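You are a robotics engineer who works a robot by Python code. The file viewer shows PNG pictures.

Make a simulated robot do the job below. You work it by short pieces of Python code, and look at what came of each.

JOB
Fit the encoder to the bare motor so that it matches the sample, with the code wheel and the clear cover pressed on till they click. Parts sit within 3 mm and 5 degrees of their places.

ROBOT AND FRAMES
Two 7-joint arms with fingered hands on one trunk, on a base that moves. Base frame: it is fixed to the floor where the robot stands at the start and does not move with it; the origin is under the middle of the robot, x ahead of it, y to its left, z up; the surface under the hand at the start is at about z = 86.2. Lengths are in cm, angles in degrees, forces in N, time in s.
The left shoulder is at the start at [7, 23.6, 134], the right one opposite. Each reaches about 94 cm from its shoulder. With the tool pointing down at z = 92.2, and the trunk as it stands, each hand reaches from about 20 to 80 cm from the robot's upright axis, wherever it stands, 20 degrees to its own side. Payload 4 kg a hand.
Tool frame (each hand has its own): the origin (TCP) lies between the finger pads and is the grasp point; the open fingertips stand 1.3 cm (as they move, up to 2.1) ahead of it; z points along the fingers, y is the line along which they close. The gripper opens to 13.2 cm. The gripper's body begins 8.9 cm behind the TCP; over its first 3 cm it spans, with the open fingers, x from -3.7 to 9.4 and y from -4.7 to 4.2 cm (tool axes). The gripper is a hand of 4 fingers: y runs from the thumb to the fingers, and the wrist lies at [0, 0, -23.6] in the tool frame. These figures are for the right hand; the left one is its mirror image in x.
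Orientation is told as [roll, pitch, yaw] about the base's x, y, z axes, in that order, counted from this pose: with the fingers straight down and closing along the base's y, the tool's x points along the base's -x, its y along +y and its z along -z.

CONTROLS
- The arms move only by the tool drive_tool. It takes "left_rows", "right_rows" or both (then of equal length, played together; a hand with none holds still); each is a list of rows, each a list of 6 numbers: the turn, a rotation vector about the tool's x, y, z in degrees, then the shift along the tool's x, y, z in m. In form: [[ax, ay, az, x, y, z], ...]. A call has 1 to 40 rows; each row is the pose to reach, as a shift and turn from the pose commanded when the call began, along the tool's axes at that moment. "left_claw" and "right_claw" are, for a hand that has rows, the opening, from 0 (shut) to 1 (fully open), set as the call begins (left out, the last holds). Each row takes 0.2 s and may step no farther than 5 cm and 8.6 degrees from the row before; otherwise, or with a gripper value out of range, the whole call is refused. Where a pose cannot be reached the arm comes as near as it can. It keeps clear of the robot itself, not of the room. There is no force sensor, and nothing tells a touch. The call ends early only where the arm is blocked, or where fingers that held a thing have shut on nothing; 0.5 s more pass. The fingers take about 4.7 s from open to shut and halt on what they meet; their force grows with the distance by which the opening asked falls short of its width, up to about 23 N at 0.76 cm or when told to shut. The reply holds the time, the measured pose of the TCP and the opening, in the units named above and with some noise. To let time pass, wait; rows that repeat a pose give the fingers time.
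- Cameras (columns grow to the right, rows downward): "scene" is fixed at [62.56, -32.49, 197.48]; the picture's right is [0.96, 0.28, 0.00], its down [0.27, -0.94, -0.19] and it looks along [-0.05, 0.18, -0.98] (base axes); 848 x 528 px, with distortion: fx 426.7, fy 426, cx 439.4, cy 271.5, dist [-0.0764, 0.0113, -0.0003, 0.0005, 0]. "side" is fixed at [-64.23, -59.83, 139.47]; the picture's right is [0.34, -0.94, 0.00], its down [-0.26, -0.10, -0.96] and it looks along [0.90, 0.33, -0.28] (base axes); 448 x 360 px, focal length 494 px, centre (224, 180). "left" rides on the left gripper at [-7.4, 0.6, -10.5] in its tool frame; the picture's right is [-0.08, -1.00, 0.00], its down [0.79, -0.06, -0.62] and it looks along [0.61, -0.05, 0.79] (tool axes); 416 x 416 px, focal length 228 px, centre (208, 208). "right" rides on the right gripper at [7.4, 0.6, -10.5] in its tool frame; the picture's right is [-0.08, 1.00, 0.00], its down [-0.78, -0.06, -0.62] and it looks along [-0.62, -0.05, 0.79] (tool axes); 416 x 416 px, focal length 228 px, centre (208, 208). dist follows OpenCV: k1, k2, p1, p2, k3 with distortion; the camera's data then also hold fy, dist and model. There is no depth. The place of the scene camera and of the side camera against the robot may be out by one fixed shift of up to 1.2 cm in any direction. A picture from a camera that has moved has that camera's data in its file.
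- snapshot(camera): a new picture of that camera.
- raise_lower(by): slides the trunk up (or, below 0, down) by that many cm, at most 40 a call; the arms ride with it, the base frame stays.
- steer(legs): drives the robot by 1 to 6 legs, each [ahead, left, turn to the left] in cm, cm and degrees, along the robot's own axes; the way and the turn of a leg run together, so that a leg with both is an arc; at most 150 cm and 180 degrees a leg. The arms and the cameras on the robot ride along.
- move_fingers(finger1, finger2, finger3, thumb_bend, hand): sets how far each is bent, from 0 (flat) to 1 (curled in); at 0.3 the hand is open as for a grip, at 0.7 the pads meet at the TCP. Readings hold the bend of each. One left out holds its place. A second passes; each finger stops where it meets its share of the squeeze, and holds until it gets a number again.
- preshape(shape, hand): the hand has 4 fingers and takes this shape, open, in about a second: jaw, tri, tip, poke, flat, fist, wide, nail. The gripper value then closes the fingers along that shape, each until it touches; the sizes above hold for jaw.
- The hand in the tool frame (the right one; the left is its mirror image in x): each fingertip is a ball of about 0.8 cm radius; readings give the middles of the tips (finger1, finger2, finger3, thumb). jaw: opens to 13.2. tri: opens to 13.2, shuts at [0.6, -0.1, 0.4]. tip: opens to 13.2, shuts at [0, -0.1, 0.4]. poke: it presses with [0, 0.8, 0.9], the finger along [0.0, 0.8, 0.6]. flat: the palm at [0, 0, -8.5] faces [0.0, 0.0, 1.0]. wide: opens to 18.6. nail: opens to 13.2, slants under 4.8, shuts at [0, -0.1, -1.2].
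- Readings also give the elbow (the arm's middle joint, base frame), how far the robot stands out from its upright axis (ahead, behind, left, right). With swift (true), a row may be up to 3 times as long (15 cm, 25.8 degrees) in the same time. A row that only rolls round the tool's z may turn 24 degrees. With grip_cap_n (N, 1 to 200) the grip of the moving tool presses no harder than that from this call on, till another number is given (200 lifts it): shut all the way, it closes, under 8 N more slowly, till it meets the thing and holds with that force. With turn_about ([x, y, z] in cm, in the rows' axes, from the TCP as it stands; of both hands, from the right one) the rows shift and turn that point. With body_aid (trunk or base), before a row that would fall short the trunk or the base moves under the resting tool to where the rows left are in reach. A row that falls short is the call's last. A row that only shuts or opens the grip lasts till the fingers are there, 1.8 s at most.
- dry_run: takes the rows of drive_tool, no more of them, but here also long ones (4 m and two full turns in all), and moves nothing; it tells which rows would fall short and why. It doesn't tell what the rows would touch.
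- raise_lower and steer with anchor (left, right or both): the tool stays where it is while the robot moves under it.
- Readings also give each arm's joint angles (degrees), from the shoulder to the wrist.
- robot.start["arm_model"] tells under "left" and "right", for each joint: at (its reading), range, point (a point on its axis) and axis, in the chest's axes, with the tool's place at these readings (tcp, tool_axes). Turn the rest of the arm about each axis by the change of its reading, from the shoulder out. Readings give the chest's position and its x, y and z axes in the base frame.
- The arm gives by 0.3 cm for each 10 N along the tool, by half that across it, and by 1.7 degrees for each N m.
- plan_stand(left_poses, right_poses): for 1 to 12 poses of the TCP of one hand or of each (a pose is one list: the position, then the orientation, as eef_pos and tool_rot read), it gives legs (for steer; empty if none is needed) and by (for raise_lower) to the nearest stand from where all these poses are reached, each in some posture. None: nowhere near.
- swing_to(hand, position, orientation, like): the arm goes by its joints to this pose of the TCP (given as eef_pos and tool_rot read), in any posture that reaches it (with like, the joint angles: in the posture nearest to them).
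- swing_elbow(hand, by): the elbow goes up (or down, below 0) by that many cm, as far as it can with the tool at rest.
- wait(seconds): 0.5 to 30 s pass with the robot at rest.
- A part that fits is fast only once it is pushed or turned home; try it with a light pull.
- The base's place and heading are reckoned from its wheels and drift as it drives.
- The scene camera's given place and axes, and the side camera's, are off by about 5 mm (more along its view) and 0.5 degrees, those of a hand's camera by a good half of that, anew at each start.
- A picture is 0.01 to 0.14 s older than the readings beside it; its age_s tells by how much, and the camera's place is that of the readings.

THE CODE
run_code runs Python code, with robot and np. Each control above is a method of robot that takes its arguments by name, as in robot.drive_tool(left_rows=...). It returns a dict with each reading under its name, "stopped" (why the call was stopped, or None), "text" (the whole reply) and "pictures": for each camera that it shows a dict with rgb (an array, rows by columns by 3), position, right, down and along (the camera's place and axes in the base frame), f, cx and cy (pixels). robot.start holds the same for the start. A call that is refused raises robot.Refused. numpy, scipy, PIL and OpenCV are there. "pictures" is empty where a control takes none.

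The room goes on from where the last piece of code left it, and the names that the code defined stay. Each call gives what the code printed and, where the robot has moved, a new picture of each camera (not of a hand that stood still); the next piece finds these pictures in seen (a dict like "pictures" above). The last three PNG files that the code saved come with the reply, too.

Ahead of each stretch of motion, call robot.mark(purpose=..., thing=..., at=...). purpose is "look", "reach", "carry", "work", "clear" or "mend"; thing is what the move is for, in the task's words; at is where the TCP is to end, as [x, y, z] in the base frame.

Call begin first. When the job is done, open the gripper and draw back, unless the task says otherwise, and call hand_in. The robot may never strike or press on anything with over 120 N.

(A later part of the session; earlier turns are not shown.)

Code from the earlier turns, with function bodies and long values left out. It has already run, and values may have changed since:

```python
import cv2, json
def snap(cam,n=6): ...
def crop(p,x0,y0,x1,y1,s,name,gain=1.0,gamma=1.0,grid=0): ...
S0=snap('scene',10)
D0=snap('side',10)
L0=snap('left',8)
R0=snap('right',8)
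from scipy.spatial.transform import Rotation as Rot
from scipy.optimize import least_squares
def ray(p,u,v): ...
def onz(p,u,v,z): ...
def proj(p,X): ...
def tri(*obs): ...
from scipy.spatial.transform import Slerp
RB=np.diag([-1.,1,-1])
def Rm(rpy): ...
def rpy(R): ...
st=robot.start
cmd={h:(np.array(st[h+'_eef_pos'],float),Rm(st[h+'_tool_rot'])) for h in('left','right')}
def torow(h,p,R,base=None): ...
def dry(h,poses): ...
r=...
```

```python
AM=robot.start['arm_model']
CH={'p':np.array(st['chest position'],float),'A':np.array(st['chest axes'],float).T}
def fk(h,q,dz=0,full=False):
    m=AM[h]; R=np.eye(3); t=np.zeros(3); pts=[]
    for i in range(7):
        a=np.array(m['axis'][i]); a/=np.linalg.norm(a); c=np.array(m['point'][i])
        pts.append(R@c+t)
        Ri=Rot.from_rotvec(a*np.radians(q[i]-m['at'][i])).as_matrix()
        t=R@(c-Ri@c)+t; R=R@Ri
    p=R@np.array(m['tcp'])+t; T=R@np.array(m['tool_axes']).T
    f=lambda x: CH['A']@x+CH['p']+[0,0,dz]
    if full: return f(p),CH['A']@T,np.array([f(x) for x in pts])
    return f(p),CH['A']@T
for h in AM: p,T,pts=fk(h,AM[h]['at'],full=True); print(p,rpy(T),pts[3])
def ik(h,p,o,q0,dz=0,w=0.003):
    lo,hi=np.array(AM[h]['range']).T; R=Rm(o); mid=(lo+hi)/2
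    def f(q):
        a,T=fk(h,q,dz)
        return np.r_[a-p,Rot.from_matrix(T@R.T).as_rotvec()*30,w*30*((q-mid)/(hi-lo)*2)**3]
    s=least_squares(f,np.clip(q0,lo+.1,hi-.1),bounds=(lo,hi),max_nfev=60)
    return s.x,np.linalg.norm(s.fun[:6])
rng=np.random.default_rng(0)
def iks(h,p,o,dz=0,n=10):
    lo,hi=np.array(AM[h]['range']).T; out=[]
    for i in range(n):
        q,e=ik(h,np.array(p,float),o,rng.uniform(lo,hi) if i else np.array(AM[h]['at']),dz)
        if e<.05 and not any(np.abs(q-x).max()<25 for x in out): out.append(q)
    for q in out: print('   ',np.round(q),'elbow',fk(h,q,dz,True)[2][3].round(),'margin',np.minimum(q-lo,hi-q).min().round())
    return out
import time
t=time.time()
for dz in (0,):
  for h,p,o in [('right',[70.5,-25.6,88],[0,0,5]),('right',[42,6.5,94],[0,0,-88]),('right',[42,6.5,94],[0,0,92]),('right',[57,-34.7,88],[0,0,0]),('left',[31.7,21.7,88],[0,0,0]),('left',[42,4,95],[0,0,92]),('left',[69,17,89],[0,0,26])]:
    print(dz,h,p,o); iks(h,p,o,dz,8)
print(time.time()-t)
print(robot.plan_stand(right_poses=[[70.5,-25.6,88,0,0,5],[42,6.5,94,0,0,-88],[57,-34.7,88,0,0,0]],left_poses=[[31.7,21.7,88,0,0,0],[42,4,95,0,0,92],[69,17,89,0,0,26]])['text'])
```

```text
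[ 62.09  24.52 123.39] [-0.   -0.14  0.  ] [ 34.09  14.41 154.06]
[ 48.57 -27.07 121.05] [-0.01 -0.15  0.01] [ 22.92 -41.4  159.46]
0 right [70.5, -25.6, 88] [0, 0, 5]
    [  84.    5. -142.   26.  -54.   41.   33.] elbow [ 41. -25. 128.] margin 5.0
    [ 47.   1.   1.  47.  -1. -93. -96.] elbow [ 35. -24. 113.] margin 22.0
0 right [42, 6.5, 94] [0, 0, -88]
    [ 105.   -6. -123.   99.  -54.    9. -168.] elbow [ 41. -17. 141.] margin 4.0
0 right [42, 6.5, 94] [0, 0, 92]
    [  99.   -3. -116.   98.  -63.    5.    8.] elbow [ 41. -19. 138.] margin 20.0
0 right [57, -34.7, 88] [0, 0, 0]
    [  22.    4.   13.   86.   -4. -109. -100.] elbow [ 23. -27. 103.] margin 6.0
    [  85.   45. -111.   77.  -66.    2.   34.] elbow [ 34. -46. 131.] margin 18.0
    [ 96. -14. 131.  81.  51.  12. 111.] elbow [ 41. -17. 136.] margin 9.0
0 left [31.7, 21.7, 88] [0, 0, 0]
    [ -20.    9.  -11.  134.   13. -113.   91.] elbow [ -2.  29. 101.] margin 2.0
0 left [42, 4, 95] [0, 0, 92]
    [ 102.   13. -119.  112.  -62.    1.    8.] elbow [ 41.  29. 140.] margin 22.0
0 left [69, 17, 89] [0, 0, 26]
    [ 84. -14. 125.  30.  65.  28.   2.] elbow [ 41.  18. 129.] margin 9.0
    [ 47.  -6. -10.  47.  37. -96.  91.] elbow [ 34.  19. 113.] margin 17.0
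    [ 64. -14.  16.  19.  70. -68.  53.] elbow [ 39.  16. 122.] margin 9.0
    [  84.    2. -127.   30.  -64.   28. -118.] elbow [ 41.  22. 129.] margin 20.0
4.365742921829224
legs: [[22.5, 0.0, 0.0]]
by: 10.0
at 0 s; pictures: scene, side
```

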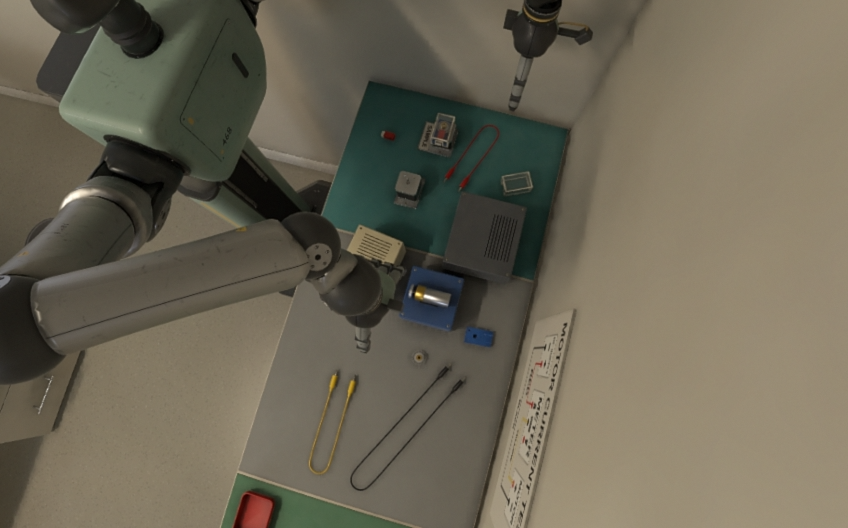

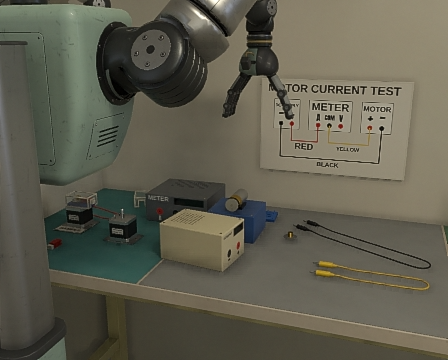

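```python
def swivel(h,q,dz):
    pts=fk(h,q,dz,True)[2]; S,E,W=pts[1],pts[3],pts[5]
    n=(W-S)/np.linalg.norm(W-S); up=np.array([0,0,1.])-n*n[2]; up/=np.linalg.norm(up); out=np.cross(n,up)*(1 if h=='right' else -1)
    return np.degrees(np.arctan2((E-S)@out,(E-S)@up))
def scan(h,p,o,q0,dz=0,sw=range(15,200,15)):
    lo,hi=np.array(AM[h]['range']).T; R=Rm(o); q=np.array(q0,float); print(h,p,o,dz)
    for s in sw:
        def f(q):
            a,T=fk(h,q,dz); return np.r_[a-p,Rot.from_matrix(T@R.T).as_rotvec()*30,((swivel(h,q,dz)-s+180)%360-180)*.3]
        r=least_squares(f,q,max_nfev=30); q=r.x
        print('   ',s,np.round(q),'el',fk(h,q,dz,True)[2][3].round(),'m',np.minimum(q-lo,hi-q).min().round(),round(r.cost,3))
scan('right',[42,6.5,95],[0,0,-88],[105,-6,-123,99,-54,9,192])
scan('right',[42,6.5,104],[0,0,-88],[105,-6,-123,99,-54,9,192])
scan('right',[70.5,-25.6,88],[0,0,5],[84,5,-142,26,-54,41,33])
scan('left',[31.7,21.7,88],[0,0,0],[102,13,-119,112,-62,1,-80])
```

```text
right [42, 6.5, 95] [0, 0, -88] 0
    15 [ 125.  -22. -144.  103.  -19.   20.  209.] el [ 34.  -9. 150.] m -37.0 0.0
    30 [ 116.  -13. -134.  102.  -37.   16.  200.] el [ 38. -13. 147.] m -28.0 0.0
    45 [ 106.   -6. -123.  100.  -54.   11.  193.] el [ 40. -17. 142.] m -21.0 0.0
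    60 [  96.   -1. -111.   97.  -69.    3.  186.] el [ 42. -20. 137.] m -14.0 0.0
    75 [ 85.   1. -98.  95. -82.  -6. 181.] el [ 42. -21. 131.] m -9.0 0.0
    90 [ 75.   2. -86.  92. -94. -15. 178.] el [ 41. -21. 125.] m -10.0 0.0
    105 [  65.   -0.  -74.   89. -106.  -25.  177.] el [ 39. -20. 120.] m -22.0 0.0
    120 [  56.   -4.  -62.   86. -118.  -36.  178.] el [ 36. -18. 116.] m -34.0 0.0
    135 [  49.  -10.  -52.   82. -131.  -46.  182.] el [ 34. -15. 114.] m -47.0 0.0
    150 [  44.  -16.  -43.   78. -146.  -54.  191.] el [ 32. -12. 112.] m -62.0 0.0
    165 [  41.  -22.  -36.   74. -163.  -60.  204.] el [ 29.  -9. 112.] m -79.0 0.0
    180 [  37.  -28.  -31.   73. -180.  -62.  219.] el [ 27.  -6. 112.] m -96.0 0.0
    195 [  33.  -33.  -27.   74. -197.  -60.  234.] el [ 25.  -4. 112.] m -113.0 0.0
right [42, 6.5, 104] [0, 0, -88] 0
    15 [ 137.  -16. -138.  108.  -21.   28.  210.] el [ 31. -12. 156.] m -38.0 0.0
    30 [ 127.   -8. -127.  106.  -40.   24.  201.] el [ 35. -16. 153.] m -29.0 0.0
    45 [ 116.   -2. -115.  104.  -58.   19.  194.] el [ 39. -19. 148.] m -22.0 0.0
    60 [ 104.    1. -103.  102.  -74.   12.  188.] el [ 41. -21. 142.] m -16.0 0.0
    75 [ 93.   2. -91.  99. -89.   3. 185.] el [ 42. -22. 136.] m -13.0 0.0
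    90 [  83.    1.  -79.   96. -102.   -6.  183.] el [ 42. -21. 130.] m -18.0 0.0
    105 [  73.   -2.  -68.   93. -114.  -16.  183.] el [ 40. -19. 125.] m -30.0 0.0
    120 [  65.   -7.  -57.   90. -126.  -25.  186.] el [ 39. -17. 121.] m -42.0 0.0
    135 [  58.  -13.  -48.   87. -139.  -33.  191.] el [ 36. -14. 118.] m -55.0 0.0
    150 [  53.  -19.  -40.   85. -152.  -40.  198.] el [ 34. -10. 117.] m -68.0 0.0
    165 [  49.  -25.  -33.   83. -166.  -44.  208.] el [ 32.  -7. 116.] m -82.0 0.0
    180 [  45.  -31.  -27.   82. -180.  -45.  219.] el [ 29.  -4. 116.] m -96.0 0.0
    195 [  41.  -37.  -22.   83. -194.  -44.  229.] el [ 27.  -1. 116.] m -110.0 0.0
right [70.5, -25.6, 88] [0, 0, 5] 0
    15 [  88.    8. -145.   36.  -48.   39.   40.] el [ 42. -27. 130.] m 2.0 0.1
    30 [  83.   12. -119.   32.  -65.   21.   22.] el [ 41. -28. 128.] m 19.0 0.988
    45 [ 70.   8. -23.   6. -59. -61. -39.] el [ 40. -27. 125.] m 4.0 0.0
    60 [ 69.   9. -21.   9. -60. -64. -38.] el [ 40. -28. 124.] m 7.0 0.0
    75 [ 67.   9. -18.  12. -60. -66. -39.] el [ 40. -28. 123.] m 10.0 0.0
    90 [ 65.   9. -16.  14. -59. -69. -39.] el [ 40. -28. 123.] m 12.0 0.0
    105 [ 64.   9. -13.  17. -59. -72. -40.] el [ 39. -28. 122.] m 15.0 0.0
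    120 [ 62.   9.  -9.  21. -57. -76. -42.] el [ 39. -28. 120.] m 19.0 0.0
    135 [ 59.   8.  -5.  25. -55. -80. -45.] el [ 38. -28. 119.] m 23.0 0.0
    150 [ 56.   7.  -0.  31. -50. -85. -51.] el [ 37. -28. 117.] m 29.0 0.0
    165 [ 51.   5.   4.  38. -38. -90. -63.] el [ 36. -27. 115.] m 25.0 0.0
    180 [ 47.   1.   1.  46.  -0. -93. -97.] el [ 35. -24. 113.] m 22.0 0.0
    195 [  51.   -2.   -1.   38.   38.  -90. -131.] el [ 36. -22. 115.] m 21.0 0.0
left [31.7, 21.7, 88] [0, 0, 0] 0
    15 [ 115.   10. -168.  134.  -16.  -18.  -90.] el [ 39.  29. 146.] m -21.0 0.0
    30 [ 111.   24. -158.  134.  -31.  -19.  -93.] el [ 38.  37. 143.] m -11.0 0.0
    45 [ 103.   37. -144.  133.  -47.  -21.  -97.] el [ 36.  43. 138.] m 3.0 0.0
    60 [  90.   47. -126.  132.  -62.  -23. -100.] el [ 33.  47. 132.] m 12.0 0.0
    75 [  71.   52. -101.  132.  -77.  -27. -103.] el [ 29.  49. 126.] m 7.0 0.0
    90 [  49.   52.  -75.  131.  -92.  -30. -104.] el [ 26.  49. 119.] m -8.0 0.0
    105 [  32.   46.  -53.  129. -107.  -34. -105.] el [ 22.  47. 113.] m -23.0 0.0
    120 [  21.   37.  -37.  128. -122.  -38. -104.] el [ 20.  43. 108.] m -38.0 0.0
    135 [  14.   28.  -25.  127. -137.  -42. -101.] el [ 18.  39. 104.] m -53.0 0.0
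    150 [  11.   18.  -17.  126. -151.  -44.  -97.] el [ 16.  33. 102.] m -67.0 0.0
    165 [   9.    9.  -10.  126. -166.  -46.  -92.] el [ 15.  28. 101.] m -82.0 0.0
    180 [   8.   -1.   -4.  125. -180.  -47.  -86.] el [ 15.  23. 100.] m -96.0 0.0
    195 [   8.  -10.    1.  126. -194.  -46.  -80.] el [ 15.  18. 101.] m -110.0 0.0
at 0 s; pictures: none, as the robot has not moved
```

```python
crop(S0,470,290,600,528,4,'a.png',1.2,.8,20)
crop(R0,180,200,320,330,7,'b.png',1.2,.8,10)
crop(D0,200,0,420,200,5,'c.png',1.2,.8,20)
for tgt in ([60,-30,110],[55,-35,112]):
    q1,e=ik('right',np.array(tgt,float),[0,0,185],[100,30,-115,70,-65,20,-140]); print(tgt,q1,e)
    q0=np.array(AM['right']['at'])
    for t in np.linspace(0,1,9):
        p,T,pts=fk('right',q0+(q1-q0)*t,0,True); print(round(t,2),p.round(),T[:,2],pts[3].round())
```

```text
[60, -30, 110] [ 121.8    33.73 -133.15   84.42  -68.47   28.15 -138.92] 0.00032310759844340984
0.0 [ 49. -27. 121.] [ 0. -0. -1.] [ 23. -41. 159.]
0.12 [ 48. -41. 124.] [ 0.16  0.1  -0.98] [ 14. -49. 157.]
0.25 [ 45. -49. 121.] [ 0.27  0.26 -0.93] [  7. -54. 150.]
0.38 [ 45. -49. 114.] [ 0.3   0.44 -0.85] [  6. -58. 141.]
0.5 [ 47. -43. 107.] [ 0.24  0.61 -0.76] [ 10. -58. 134.]
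0.62 [ 50. -33. 104.] [ 0.1   0.68 -0.73] [ 18. -57. 130.]
0.75 [ 52. -26. 103.] [-0.05  0.61 -0.79] [ 26. -53. 132.]
0.88 [ 55. -24. 104.] [-0.1   0.37 -0.92] [ 32. -47. 139.]
1.0 [ 60. -30. 110.] [ 0.  0. -1.] [ 34. -41. 148.]
[55, -35, 112] [ 129.13   44.41 -134.93   94.8   -72.47   25.44 -141.5 ] 0.00034764544263887076
0.0 [ 49. -27. 121.] [ 0. -0. -1.] [ 23. -41. 159.]
0.12 [ 48. -41. 125.] [ 0.16  0.07 -0.99] [ 13. -48. 158.]
0.25 [ 44. -49. 122.] [ 0.26  0.2  -0.95] [  6. -54. 152.]
0.38 [ 43. -50. 116.] [ 0.29  0.38 -0.88] [  4. -57. 143.]
0.5 [ 45. -44. 110.] [ 0.25  0.54 -0.8 ] [  8. -58. 136.]
0.62 [ 48. -36. 106.] [ 0.13  0.62 -0.77] [ 14. -58. 133.]
0.75 [ 50. -30. 105.] [-0.01  0.56 -0.83] [ 22. -55. 134.]
0.88 [ 52. -29. 107.] [-0.06  0.34 -0.94] [ 27. -51. 140.]
1.0 [ 55. -35. 112.] [ 0.  0. -1.] [ 29. -46. 149.]
at 0 s; pictures: a.png, b.png, c.png
```

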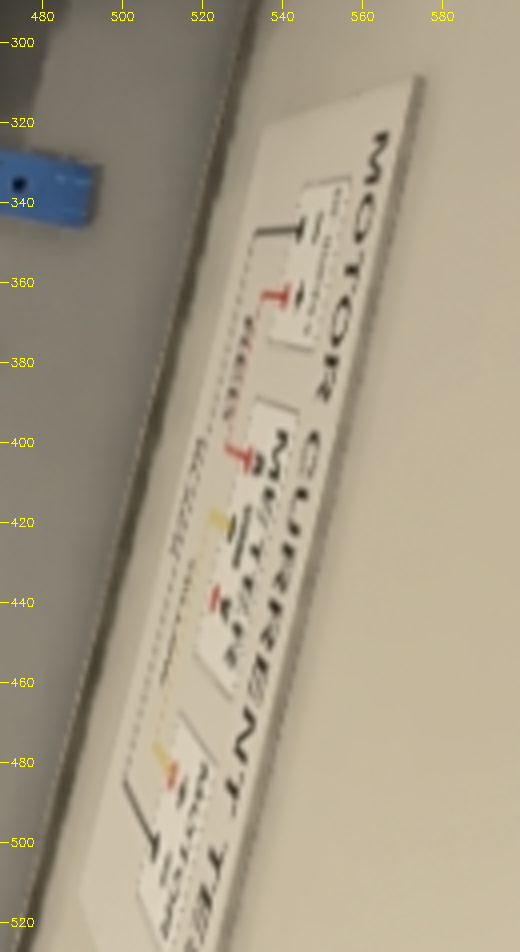

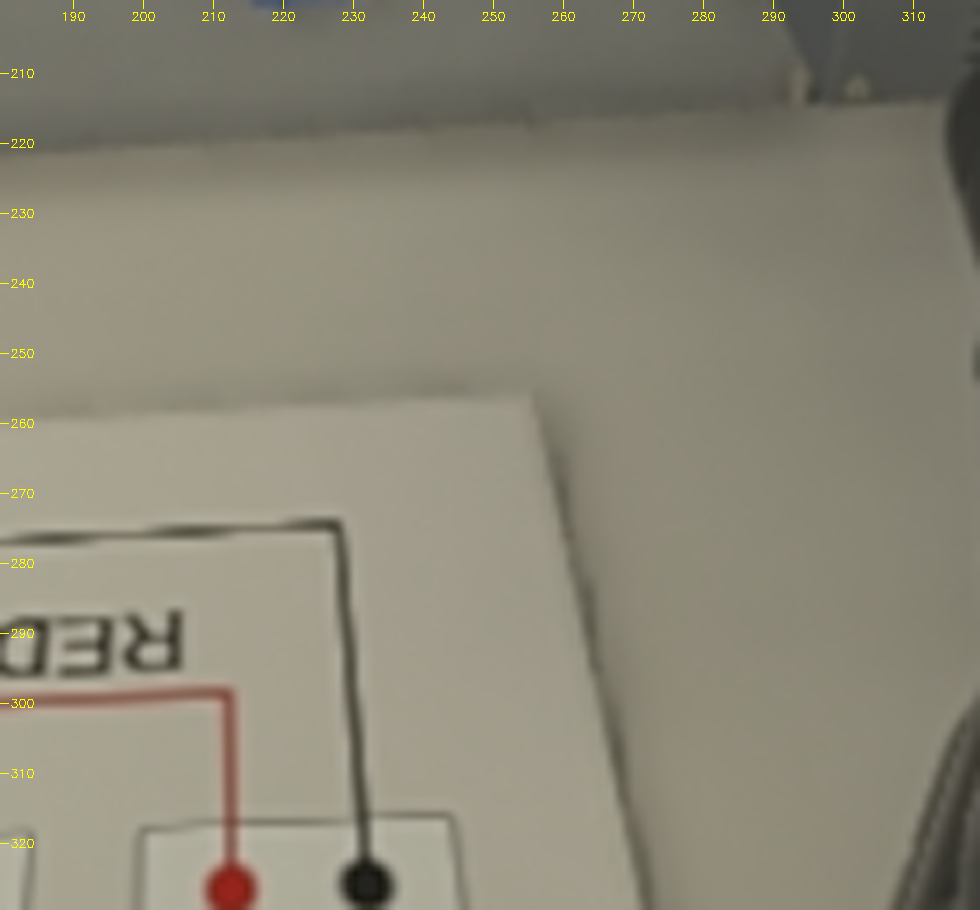

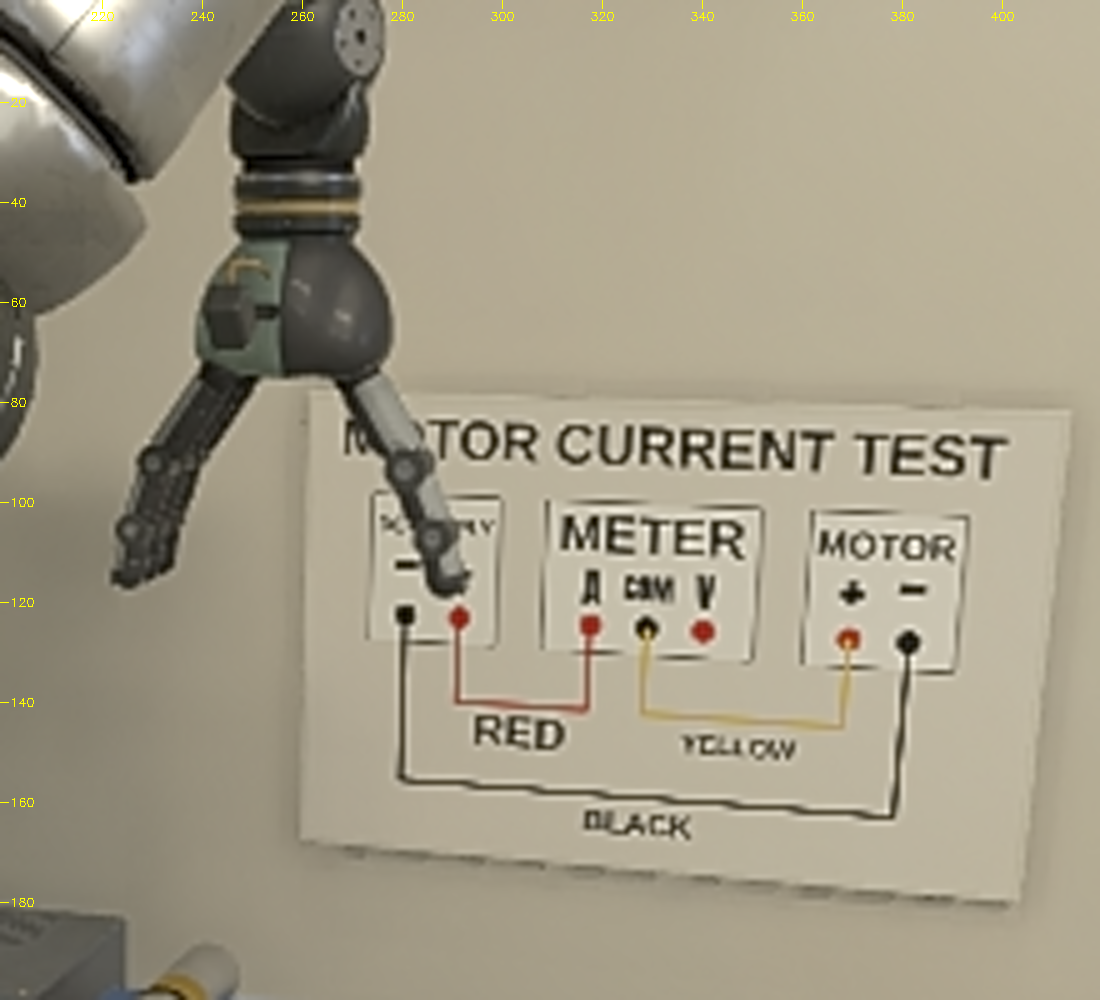

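```python
for o in [[(S0,533,347.5),(R0,228,274.6),(D0,279.7,155.2)],[(S0,544.3,346.5),(R0,232,326),(D0,280.6,122.5)],[(S0,540.3,363.5),(R0,212.5,326.6),(D0,291.2,123)]]:
    print(tri(*o),tri(o[0],o[1]))
print(onz(R0,250,216.5,86.2),onz(R0,190,220.5,86.2))
for dz in (0,-4,-8):
    scan('right',[70,-25.6,88.3],[0,0,185],[90,5,-150,50,-30,41,-130],dz,range(15,90,15))
```

```text
(array([ 81.56, -25.6 , 103.49]), array([0.43, 0.63, 0.56])) (array([ 82.15, -25.7 , 102.28]), array([0.08, 0.08]))
(array([ 81.65, -25.56, 113.65]), array([0.32, 0.57, 0.58])) (array([ 82.07, -25.69, 112.85]), array([0.03, 0.03]))
(array([ 81.66, -28.89, 113.67]), array([0.39, 0.61, 0.63])) (array([ 82.13, -29.09, 112.79]), array([0.05, 0.05]))
[ 80.33 -18.74  86.2 ] [ 80.44 -34.4   86.2 ]
right [70, -25.6, 88.3] [0, 0, 185] 0
    15 [  88.    8. -144.   37.  -49.   39. -141.] el [ 42. -27. 130.] m 3.0 0.003
    30 [  83.   12. -119.   32.  -66.   21. -159.] el [ 41. -28. 128.] m 13.0 0.529
    45 [  70.    9.  -27.    7.  -64.  -58. -213.] el [ 41. -27. 125.] m -41.0 0.0
    60 [  69.    9.  -24.   10.  -65.  -61. -213.] el [ 40. -28. 124.] m -41.0 0.0
    75 [  67.   10.  -21.   13.  -65.  -64. -213.] el [ 40. -28. 123.] m -41.0 0.0
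right [70, -25.6, 88.3] [0, 0, 185] -4
    15 [  97.    9. -153.   48.  -39.   43. -129.] el [ 42. -28. 132.] m -6.0 0.0
    30 [  87.   12. -118.   32.  -70.   21. -160.] el [ 41. -28. 127.] m 12.0 0.124
    45 [  74.   10.  -35.    9.  -76.  -53. -201.] el [ 41. -28. 123.] m -29.0 0.02
    60 [  73.   10.  -28.   11.  -75.  -59. -203.] el [ 41. -28. 122.] m -31.0 0.0
    75 [  71.   10.  -23.   13.  -74.  -64. -204.] el [ 40. -29. 122.] m -32.0 0.0
right [70, -25.6, 88.3] [0, 0, 185] -8
    15 [ 103.   10. -155.   53.  -38.   44. -127.] el [ 41. -28. 131.] m -8.0 0.0
    30 [  90.   12. -117.   33.  -75.   22. -162.] el [ 42. -28. 125.] m 9.0 0.01
    45 [  78.   10.  -35.    9.  -82.  -53. -196.] el [ 41. -28. 121.] m -24.0 0.0
    60 [  76.   10.  -29.   11.  -82.  -60. -197.] el [ 41. -28. 121.] m -25.0 0.0
    75 [  74.   11.  -22.   13.  -82.  -66. -198.] el [ 41. -29. 120.] m -26.0 0.0
at 0 s; pictures: none, as the robot has not moved
```

```python
def show(r,h):
    print('t',r.get('time_s'),'stopped',r['stopped'],'|',r[h+'_eef_pos'],r[h+'_tool_rot'],'open',r[h+'_opening'],'\n q',r[h+'_joint angles'],'tips',r[h+'_fingertips'],'chest',r['chest position'])
tgt=[58,-30,115]
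q1,e=ik('right',np.array(tgt,float),[0,0,185],[100,30,-115,70,-65,20,-140]); print(q1)
robot.mark(purpose='reach',thing='encoder base plate',at=[70,-25.5,88.3])
try:
    r=robot.swing_to(hand='right',position=tgt,orientation=[0,0,-175],like=[float(x) for x in q1]); print(r['text'])
    cmd['right']=(np.array(tgt,float),Rm([0,0,185]))
except robot.Refused as e: print('refused',e)
```

```text
[ 130.02   34.31 -135.63   89.15  -70.2    32.37 -137.65]
time_s: 7.1
left_eef_pos: [62.58, 24.43, 123.15]
left_tool_rot: [0.1, 0.1, 0.0]
left_opening: 13.21
left_shape: jaw
left_bend: [0.3, 0.3, 0.3, 0.3]
left_fingertips: [[-2.34, 7.37, 0.46], [-0.04, 7.38, 0.52], [2.33, 7.33, 0.54], [0.0, -7.66, 0.44]]
left_joint angles: [130.0, -19.2, 130.8, 70.9, 80.1, 43.2, -41.6]
left_elbow: [34.21, 14.35, 153.96]
right_eef_pos: [58.05, -29.93, 115.03]
right_tool_rot: [-0.2, -0.1, -175.0]
right_opening: 13.17
right_shape: jaw
right_bend: [0.3, 0.3, 0.3, 0.3]
right_fingertips: [[2.32, 7.36, 0.54], [0.0, 7.39, 0.47], [-2.34, 7.42, 0.52], [-0.01, -7.51, 0.4]]
right_joint angles: [130.0, 35.5, -133.9, 90.3, -71.7, 31.5, -137.6]
right_elbow: [31.0, -41.88, 151.43]
trunk travel left (down, up): [-82.0, 12.0]
robot x, y, heading: [-0.29, 0.01, 0.1]
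stands out: [72.6, 28.8, 35.1, 50.5]
chest position: [0.56, -0.08, 133.95]
chest axes: [[1.0, 0.0, -0.0042], [0.0, 1.0, 0.0008], [0.0042, -0.0008, 1.0]]
at 7 s; pictures: scene, right, side
```

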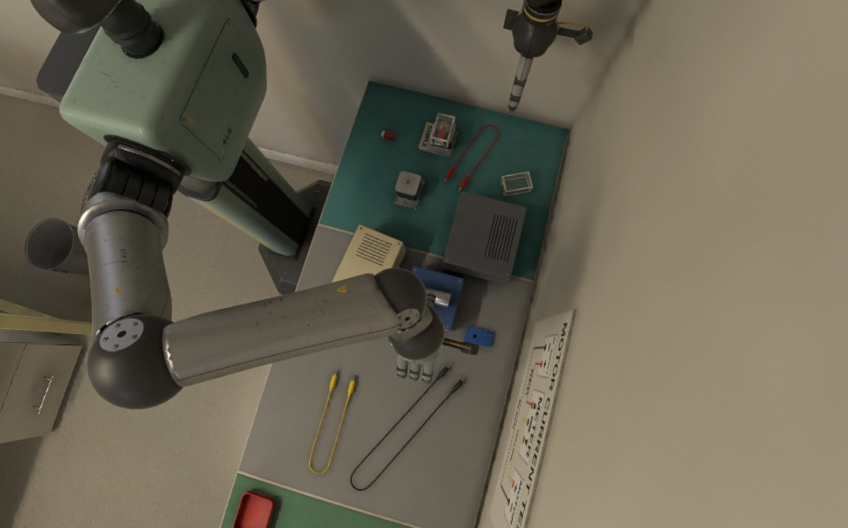

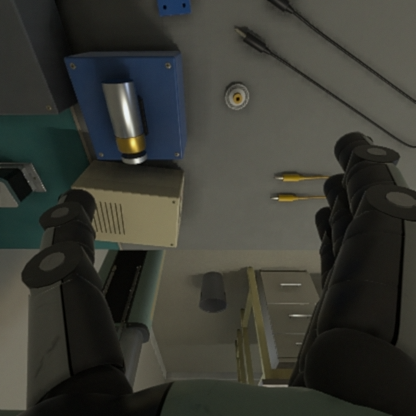

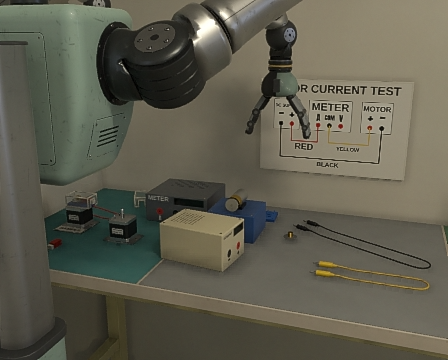

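```python
def snap(cam,n=6,verbose=False):
    ps=[robot.snapshot(camera=cam)['pictures'][cam] for i in range(n)]
    p=dict(ps[-1]); p['rgbf']=np.mean([x['rgb'].astype(np.float32) for x in ps],0); p['rgb']=np.clip(p['rgbf']+.5,0,255).astype(np.uint8)
    for k in('position','right','down','along'):
        a=np.array([x[k] for x in ps]); p[k]=a.mean(0)
        if verbose: print(k,a.mean(0).round(4).tolist(),a.std(0).round(4).tolist())
    return p
R1=snap('right',8,True); S1=snap('scene',4)
print('cam end',onz(S1,479,350,126))
r=dry('right',[([68.5,-25.6,101],[0,0,185]),([69.8,-25.6,88.3],[0,0,185]),([69,-25.6,102],[0,0,185]),([56,-12,106],[0,0,140]),([42,-2,102],[0,0,92]),([42,6.5,99],[0,0,92]),([42,6.5,94],[0,0,92])])
crop(R1,55,0,275,180,6,'a.png',1.3,.8,10)
crop(R0,150,70,320,210,7,'b.png',1.3,.8,10)
```

```text
position [65.4, -29.97, 125.58] [0.0, 0.0, 0.0]
right [0.0098, -0.9999, -0.0032] [0.0, 0.0, 0.0]
down [-0.7853, -0.0097, 0.6189] [0.0, 0.0, 0.0]
along [-0.619, -0.0036, -0.7854] [0.0, 0.0, 0.0]
cam end [ 68.74 -30.32 126.  ]
right every row is in reach
right fingertips at the last pose, as now bent (base frame): [[34.7, 3.9, 93.5], [34.6, 6.2, 93.5], [34.5, 8.5, 93.5], [49.5, 6.8, 93.6]]
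at 7 s; pictures: scene, side, a.png, b.png
```

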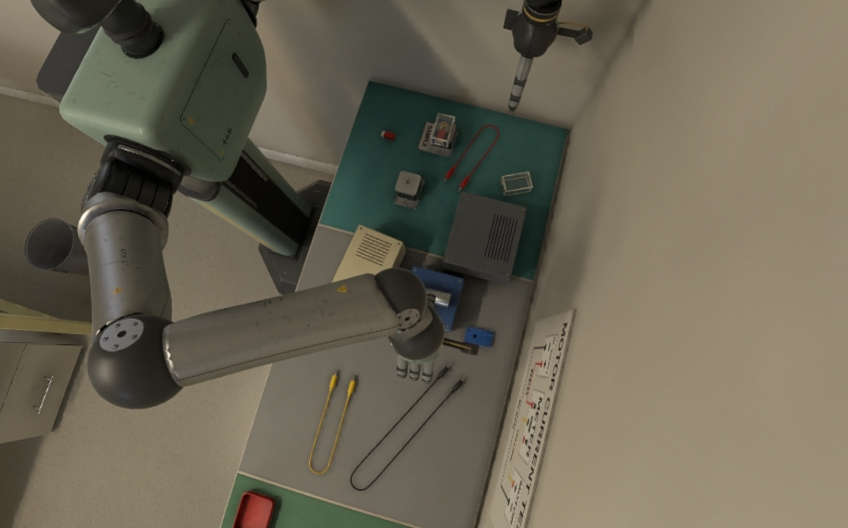

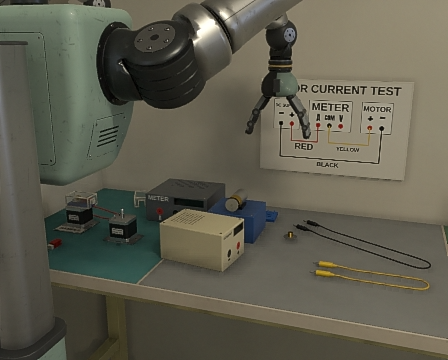

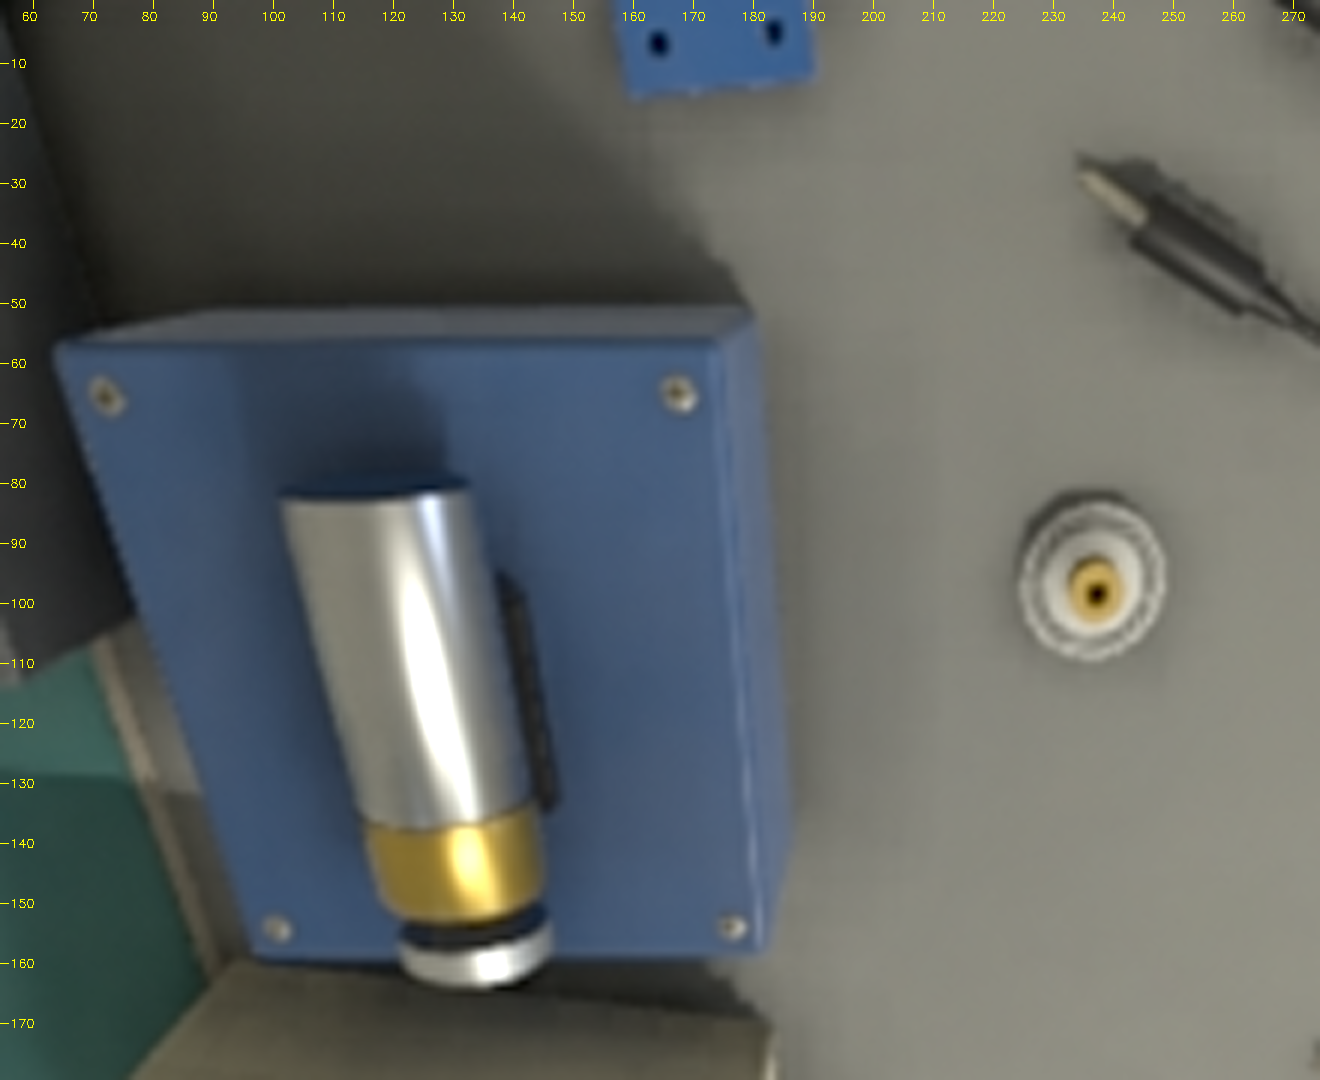

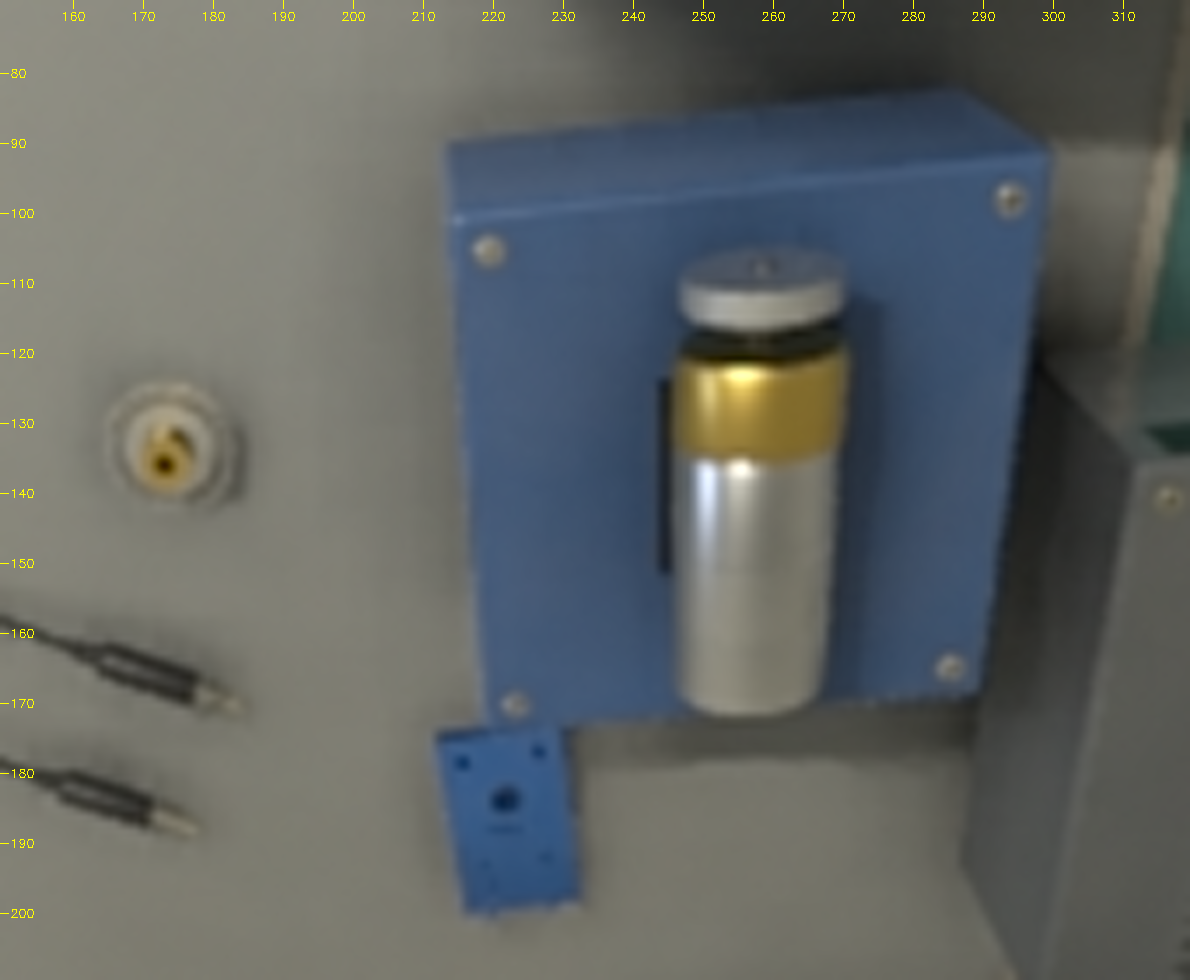

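```python
from scipy.interpolate import PchipInterpolator
LOG=[]
def mkrows(h,wps,v=3.0,w=6.0,nmin=2,ease=True):
    p0,R0_=cmd[h]
    Ps=[p0]+[np.array(p,float) for p,o in wps]; Rs=[R0_]+[(o if np.ndim(o)==2 else Rm(o)) for p,o in wps]
    d=[max(np.linalg.norm(Ps[i+1]-Ps[i])/v,np.degrees(Rot.from_matrix(Rs[i].T@Rs[i+1]).magnitude())/w,1e-3) for i in range(len(wps))]
    s=np.r_[0,np.cumsum(d)]; n=max(nmin,int(np.ceil(s[-1]))+(2 if ease and s[-1]>1.5 else 0))
    wt=np.ones(n)
    if ease and n>=4: wt[0]=wt[-1]=.35; wt[1]=wt[-2]=.75
    ts=np.cumsum(wt)/wt.sum()*s[-1]; ts[-1]=s[-1]
    fp=PchipInterpolator(s,np.array(Ps)); fr=Slerp(s,Rot.from_matrix(np.array(Rs)))
    poses=[(fp(t),fr(t).as_matrix()) for t in ts]
    return [torow(h,p,R) for p,R in poses],(Ps[-1],Rs[-1])
def go(h,wps,claw=None,v=3.0,w=6.0,nmin=2,ease=True,check=False,**kw):
    rows,end=mkrows(h,wps,v,w,nmin,ease)
    if check:
        t=robot.dry_run(**{h+'_rows':rows})['text']
        if 'every row' not in t: print('NOT MOVED',t); return None
    a={h+'_rows':rows}
    if claw is not None: a[h+'_claw']=float(claw/13.2)
    r=robot.drive_tool(**a,**kw); cmd[h]=end
    LOG.append((h,end,{k:v for k,v in r.items() if k!='pictures'}))
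    print('cmd',end[0],rpy(end[1]),len(rows),'rows'); show(r,h)
    extra=[k for k in r if k not in robot.start]
    if extra: print({k:r[k] for k in extra})
    return r
r=go('right',[([68.5,-25.6,98],[0,0,185])],claw=6.0,check=True)
R2=snap('right',6)
crop(R2,100,0,320,180,6,'a.png',1.3,.8,10)
```

```text
cmd [ 68.5 -25.6  98. ] [   0.    0. -175.] 9 rows
t 9.3 stopped None | [68.5, -25.72, 97.93] [-0.2, -0.2, -175.0] open 6.01 
 q [100.8, 17.9, -131.5, 54.7, -62.9, 29.8, -144.7] tips [[2.33, 3.71, 0.48], [-0.02, 3.71, 0.5], [-2.37, 3.7, 0.53], [0.0, -4.1, 0.4]] chest [0.7, -0.03, 134.0]
{"right joints allow a turn about the tool's z of": [330.0, -40.0]}
at 9 s; pictures: scene, right, side, a.png
```

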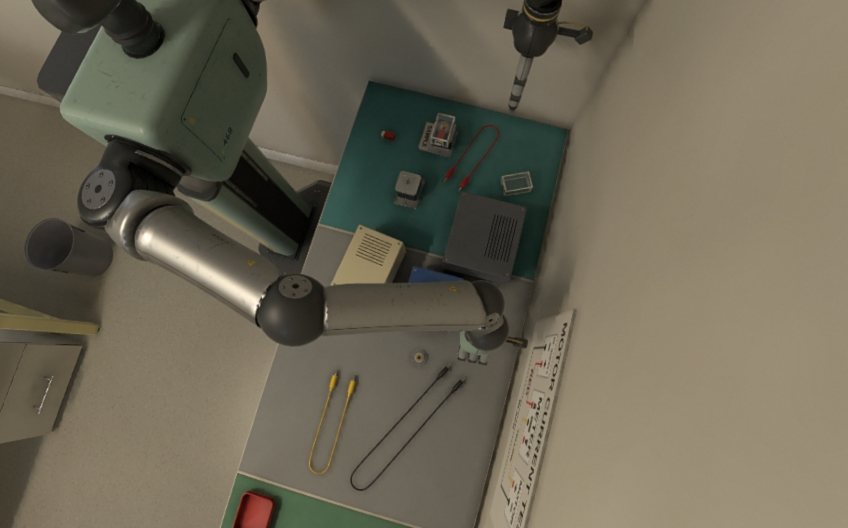

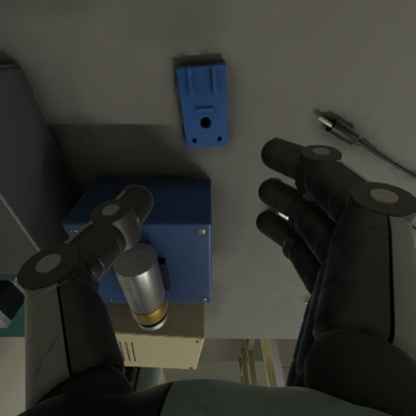

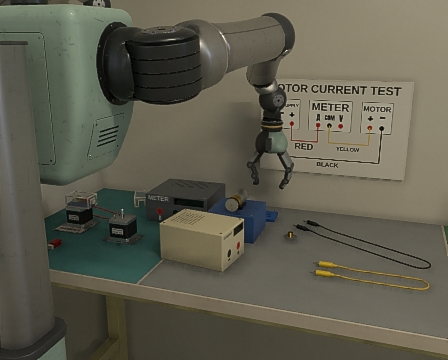

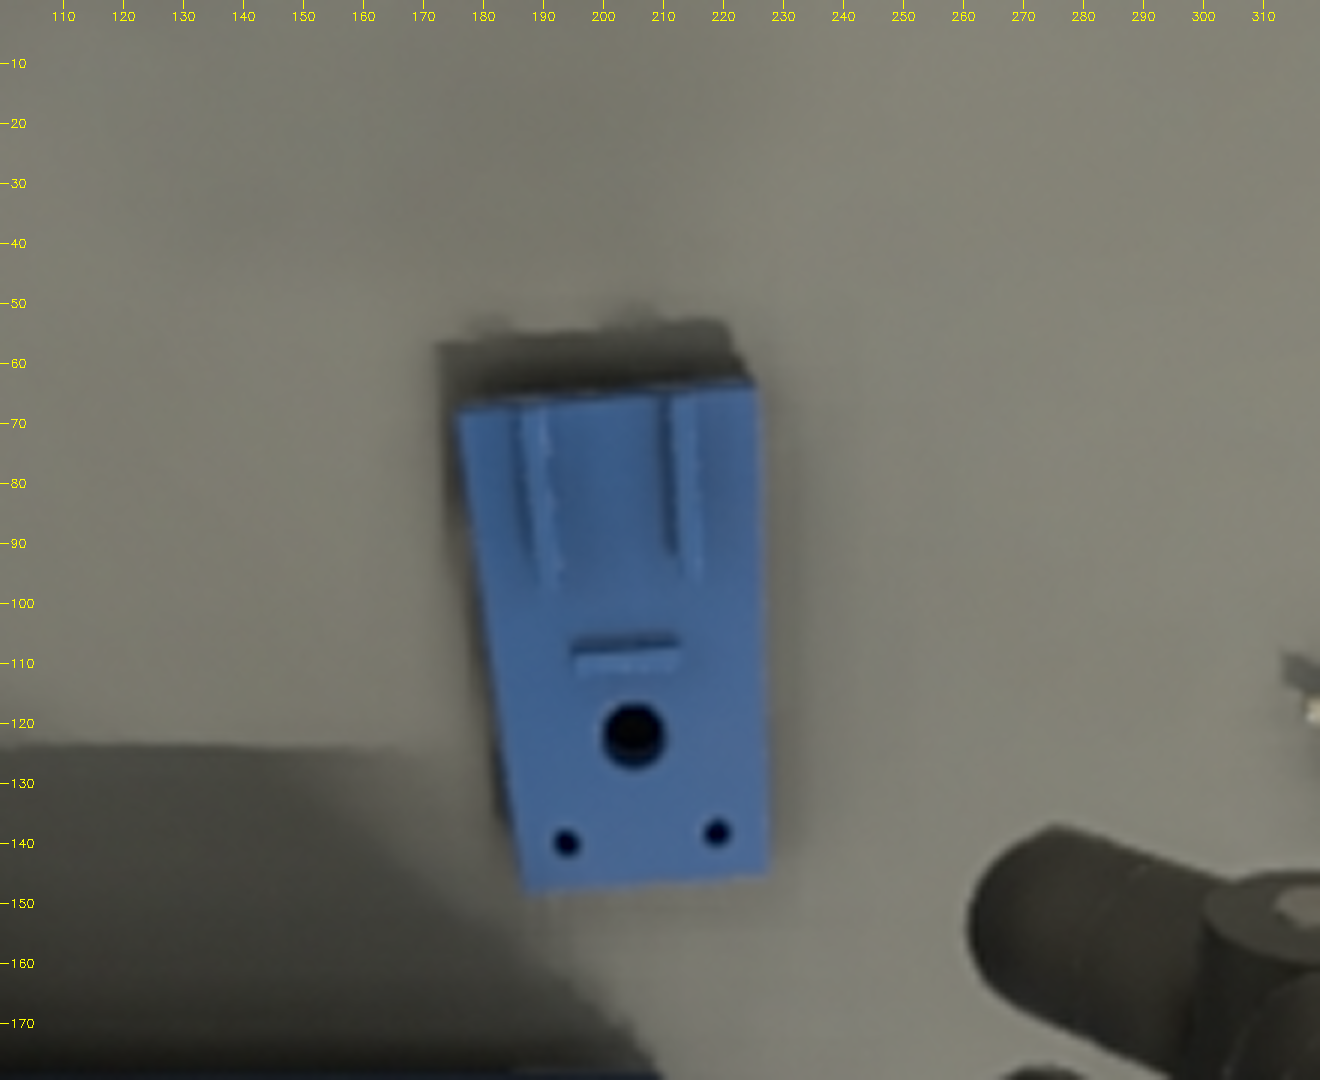

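```python
def blob(p,u,v,rad,dark=True,ch=None,thr=.5):
    a=p['rgbf'] if 'rgbf' in p else p['rgb'].astype(np.float32)
    g=a.mean(2) if ch is None else (a@np.array(ch,np.float32))
    for it in range(3):
        s=8; xs=u+np.arange(-rad*s,rad*s+1)/s; ys=v+np.arange(-rad*s,rad*s+1)/s
        X,Y=np.meshgrid(xs,ys); G=cv2.remap(g.astype(np.float32),X.astype(np.float32),Y.astype(np.float32),cv2.INTER_CUBIC,borderMode=cv2.BORDER_REPLICATE)
        rr=np.hypot(X-u,Y-v); G=-G if dark else G
        bg=np.median(G[(rr>rad*.85)&(rr<=rad)]); pk=G[rr<rad*.7].max()
        m=(G>bg+thr*(pk-bg))&(rr<rad); u,v=X[m].mean(),Y[m].mean()
    return (round(u,2),round(v,2))
RB_=[1,0,-.6]
V={'R0':R0,'R1':R1,'R2':R2}
OBS=[]
def add(n,vw,uv,sig=.3): OBS.append((n,vw,uv,sig)); print(n,vw,uv)
for n,l in {'s1':[('R0',219.3,105.3),('R1',176.5,154),('R2',205.5,299.5)],'s2':[('R0',293.8,98),('R1',100.7,154.3),('R2',112,299)],'s3':[('R0',223,170),('R1',167.5,65),('R2',202,232)],'s4':[('R0',285.3,164.8),('R1',72.2,65.5),('R2',73,233)]}.items():
    for vw,u,v in l: add(n,vw,blob(V[vw],u,v,5 if vw!='R0' else 4,False,RB_,.35),.4)
for n,l in {'hA':[('R0',215.5,178.4,2.5),('R1',183.5,4.7,4),('R2',219,138.3,4)],'hB':[('R0',226.4,176.8,2.5),('R1',164.2,6.7,4),('R2',194,140,4)],'hC':[('R0',221.7,183.7,3.5),('R2',205,122,8)]}.items():
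    for vw,u,v,rd in l: add(n,vw,blob(V[vw],u,v,rd,True,[0,0,1]))
add('w','R0',blob(R0,173,135.9,2.8,True,[1,0,0]));add('w','R1',blob(R1,237.2,98.4,3.3,True,[1,0,0]))
crop(R2,55,170,225,350,6,'a.png',1.5,.8,10)
crop(R1,0,90,340,260,4,'b.png',1.3,.8,10)
crop(R0,60,0,400,160,4,'c.png',1.3,.8,10)
```

```text
s1 R0 (np.float64(219.41), np.float64(105.42))
s1 R1 (np.float64(176.81), np.float64(154.1))
s1 R2 (np.float64(206.22), np.float64(305.19))
s2 R0 (np.float64(293.86), np.float64(98.03))
s2 R1 (np.float64(100.76), np.float64(154.3))
s2 R2 (np.float64(110.34), np.float64(305.05))
s3 R0 (np.float64(223.16), np.float64(170.19))
s3 R1 (np.float64(167.76), np.float64(65.18))
s3 R2 (np.float64(201.85), np.float64(231.24))
s4 R0 (np.float64(285.32), np.float64(164.95))
s4 R1 (np.float64(72.27), np.float64(65.61))
s4 R2 (np.float64(74.17), np.float64(231.21))
hA R0 (np.float64(215.58), np.float64(178.54))
hA R1 (np.float64(183.53), np.float64(4.84))
hA R2 (np.float64(219.05), np.float64(138.38))
hB R0 (np.float64(226.48), np.float64(176.94))
hB R1 (np.float64(164.35), np.float64(6.85))
hB R2 (np.float64(194.0), np.float64(140.09))
hC R0 (np.float64(221.75), np.float64(183.78))
hC R2 (np.float64(205.18), np.float64(122.15))
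w R0 (np.float64(173.01), np.float64(135.95))
w R1 (np.float64(237.38), np.float64(98.58))
at 9 s; pictures: a.png, b.png, c.png
```

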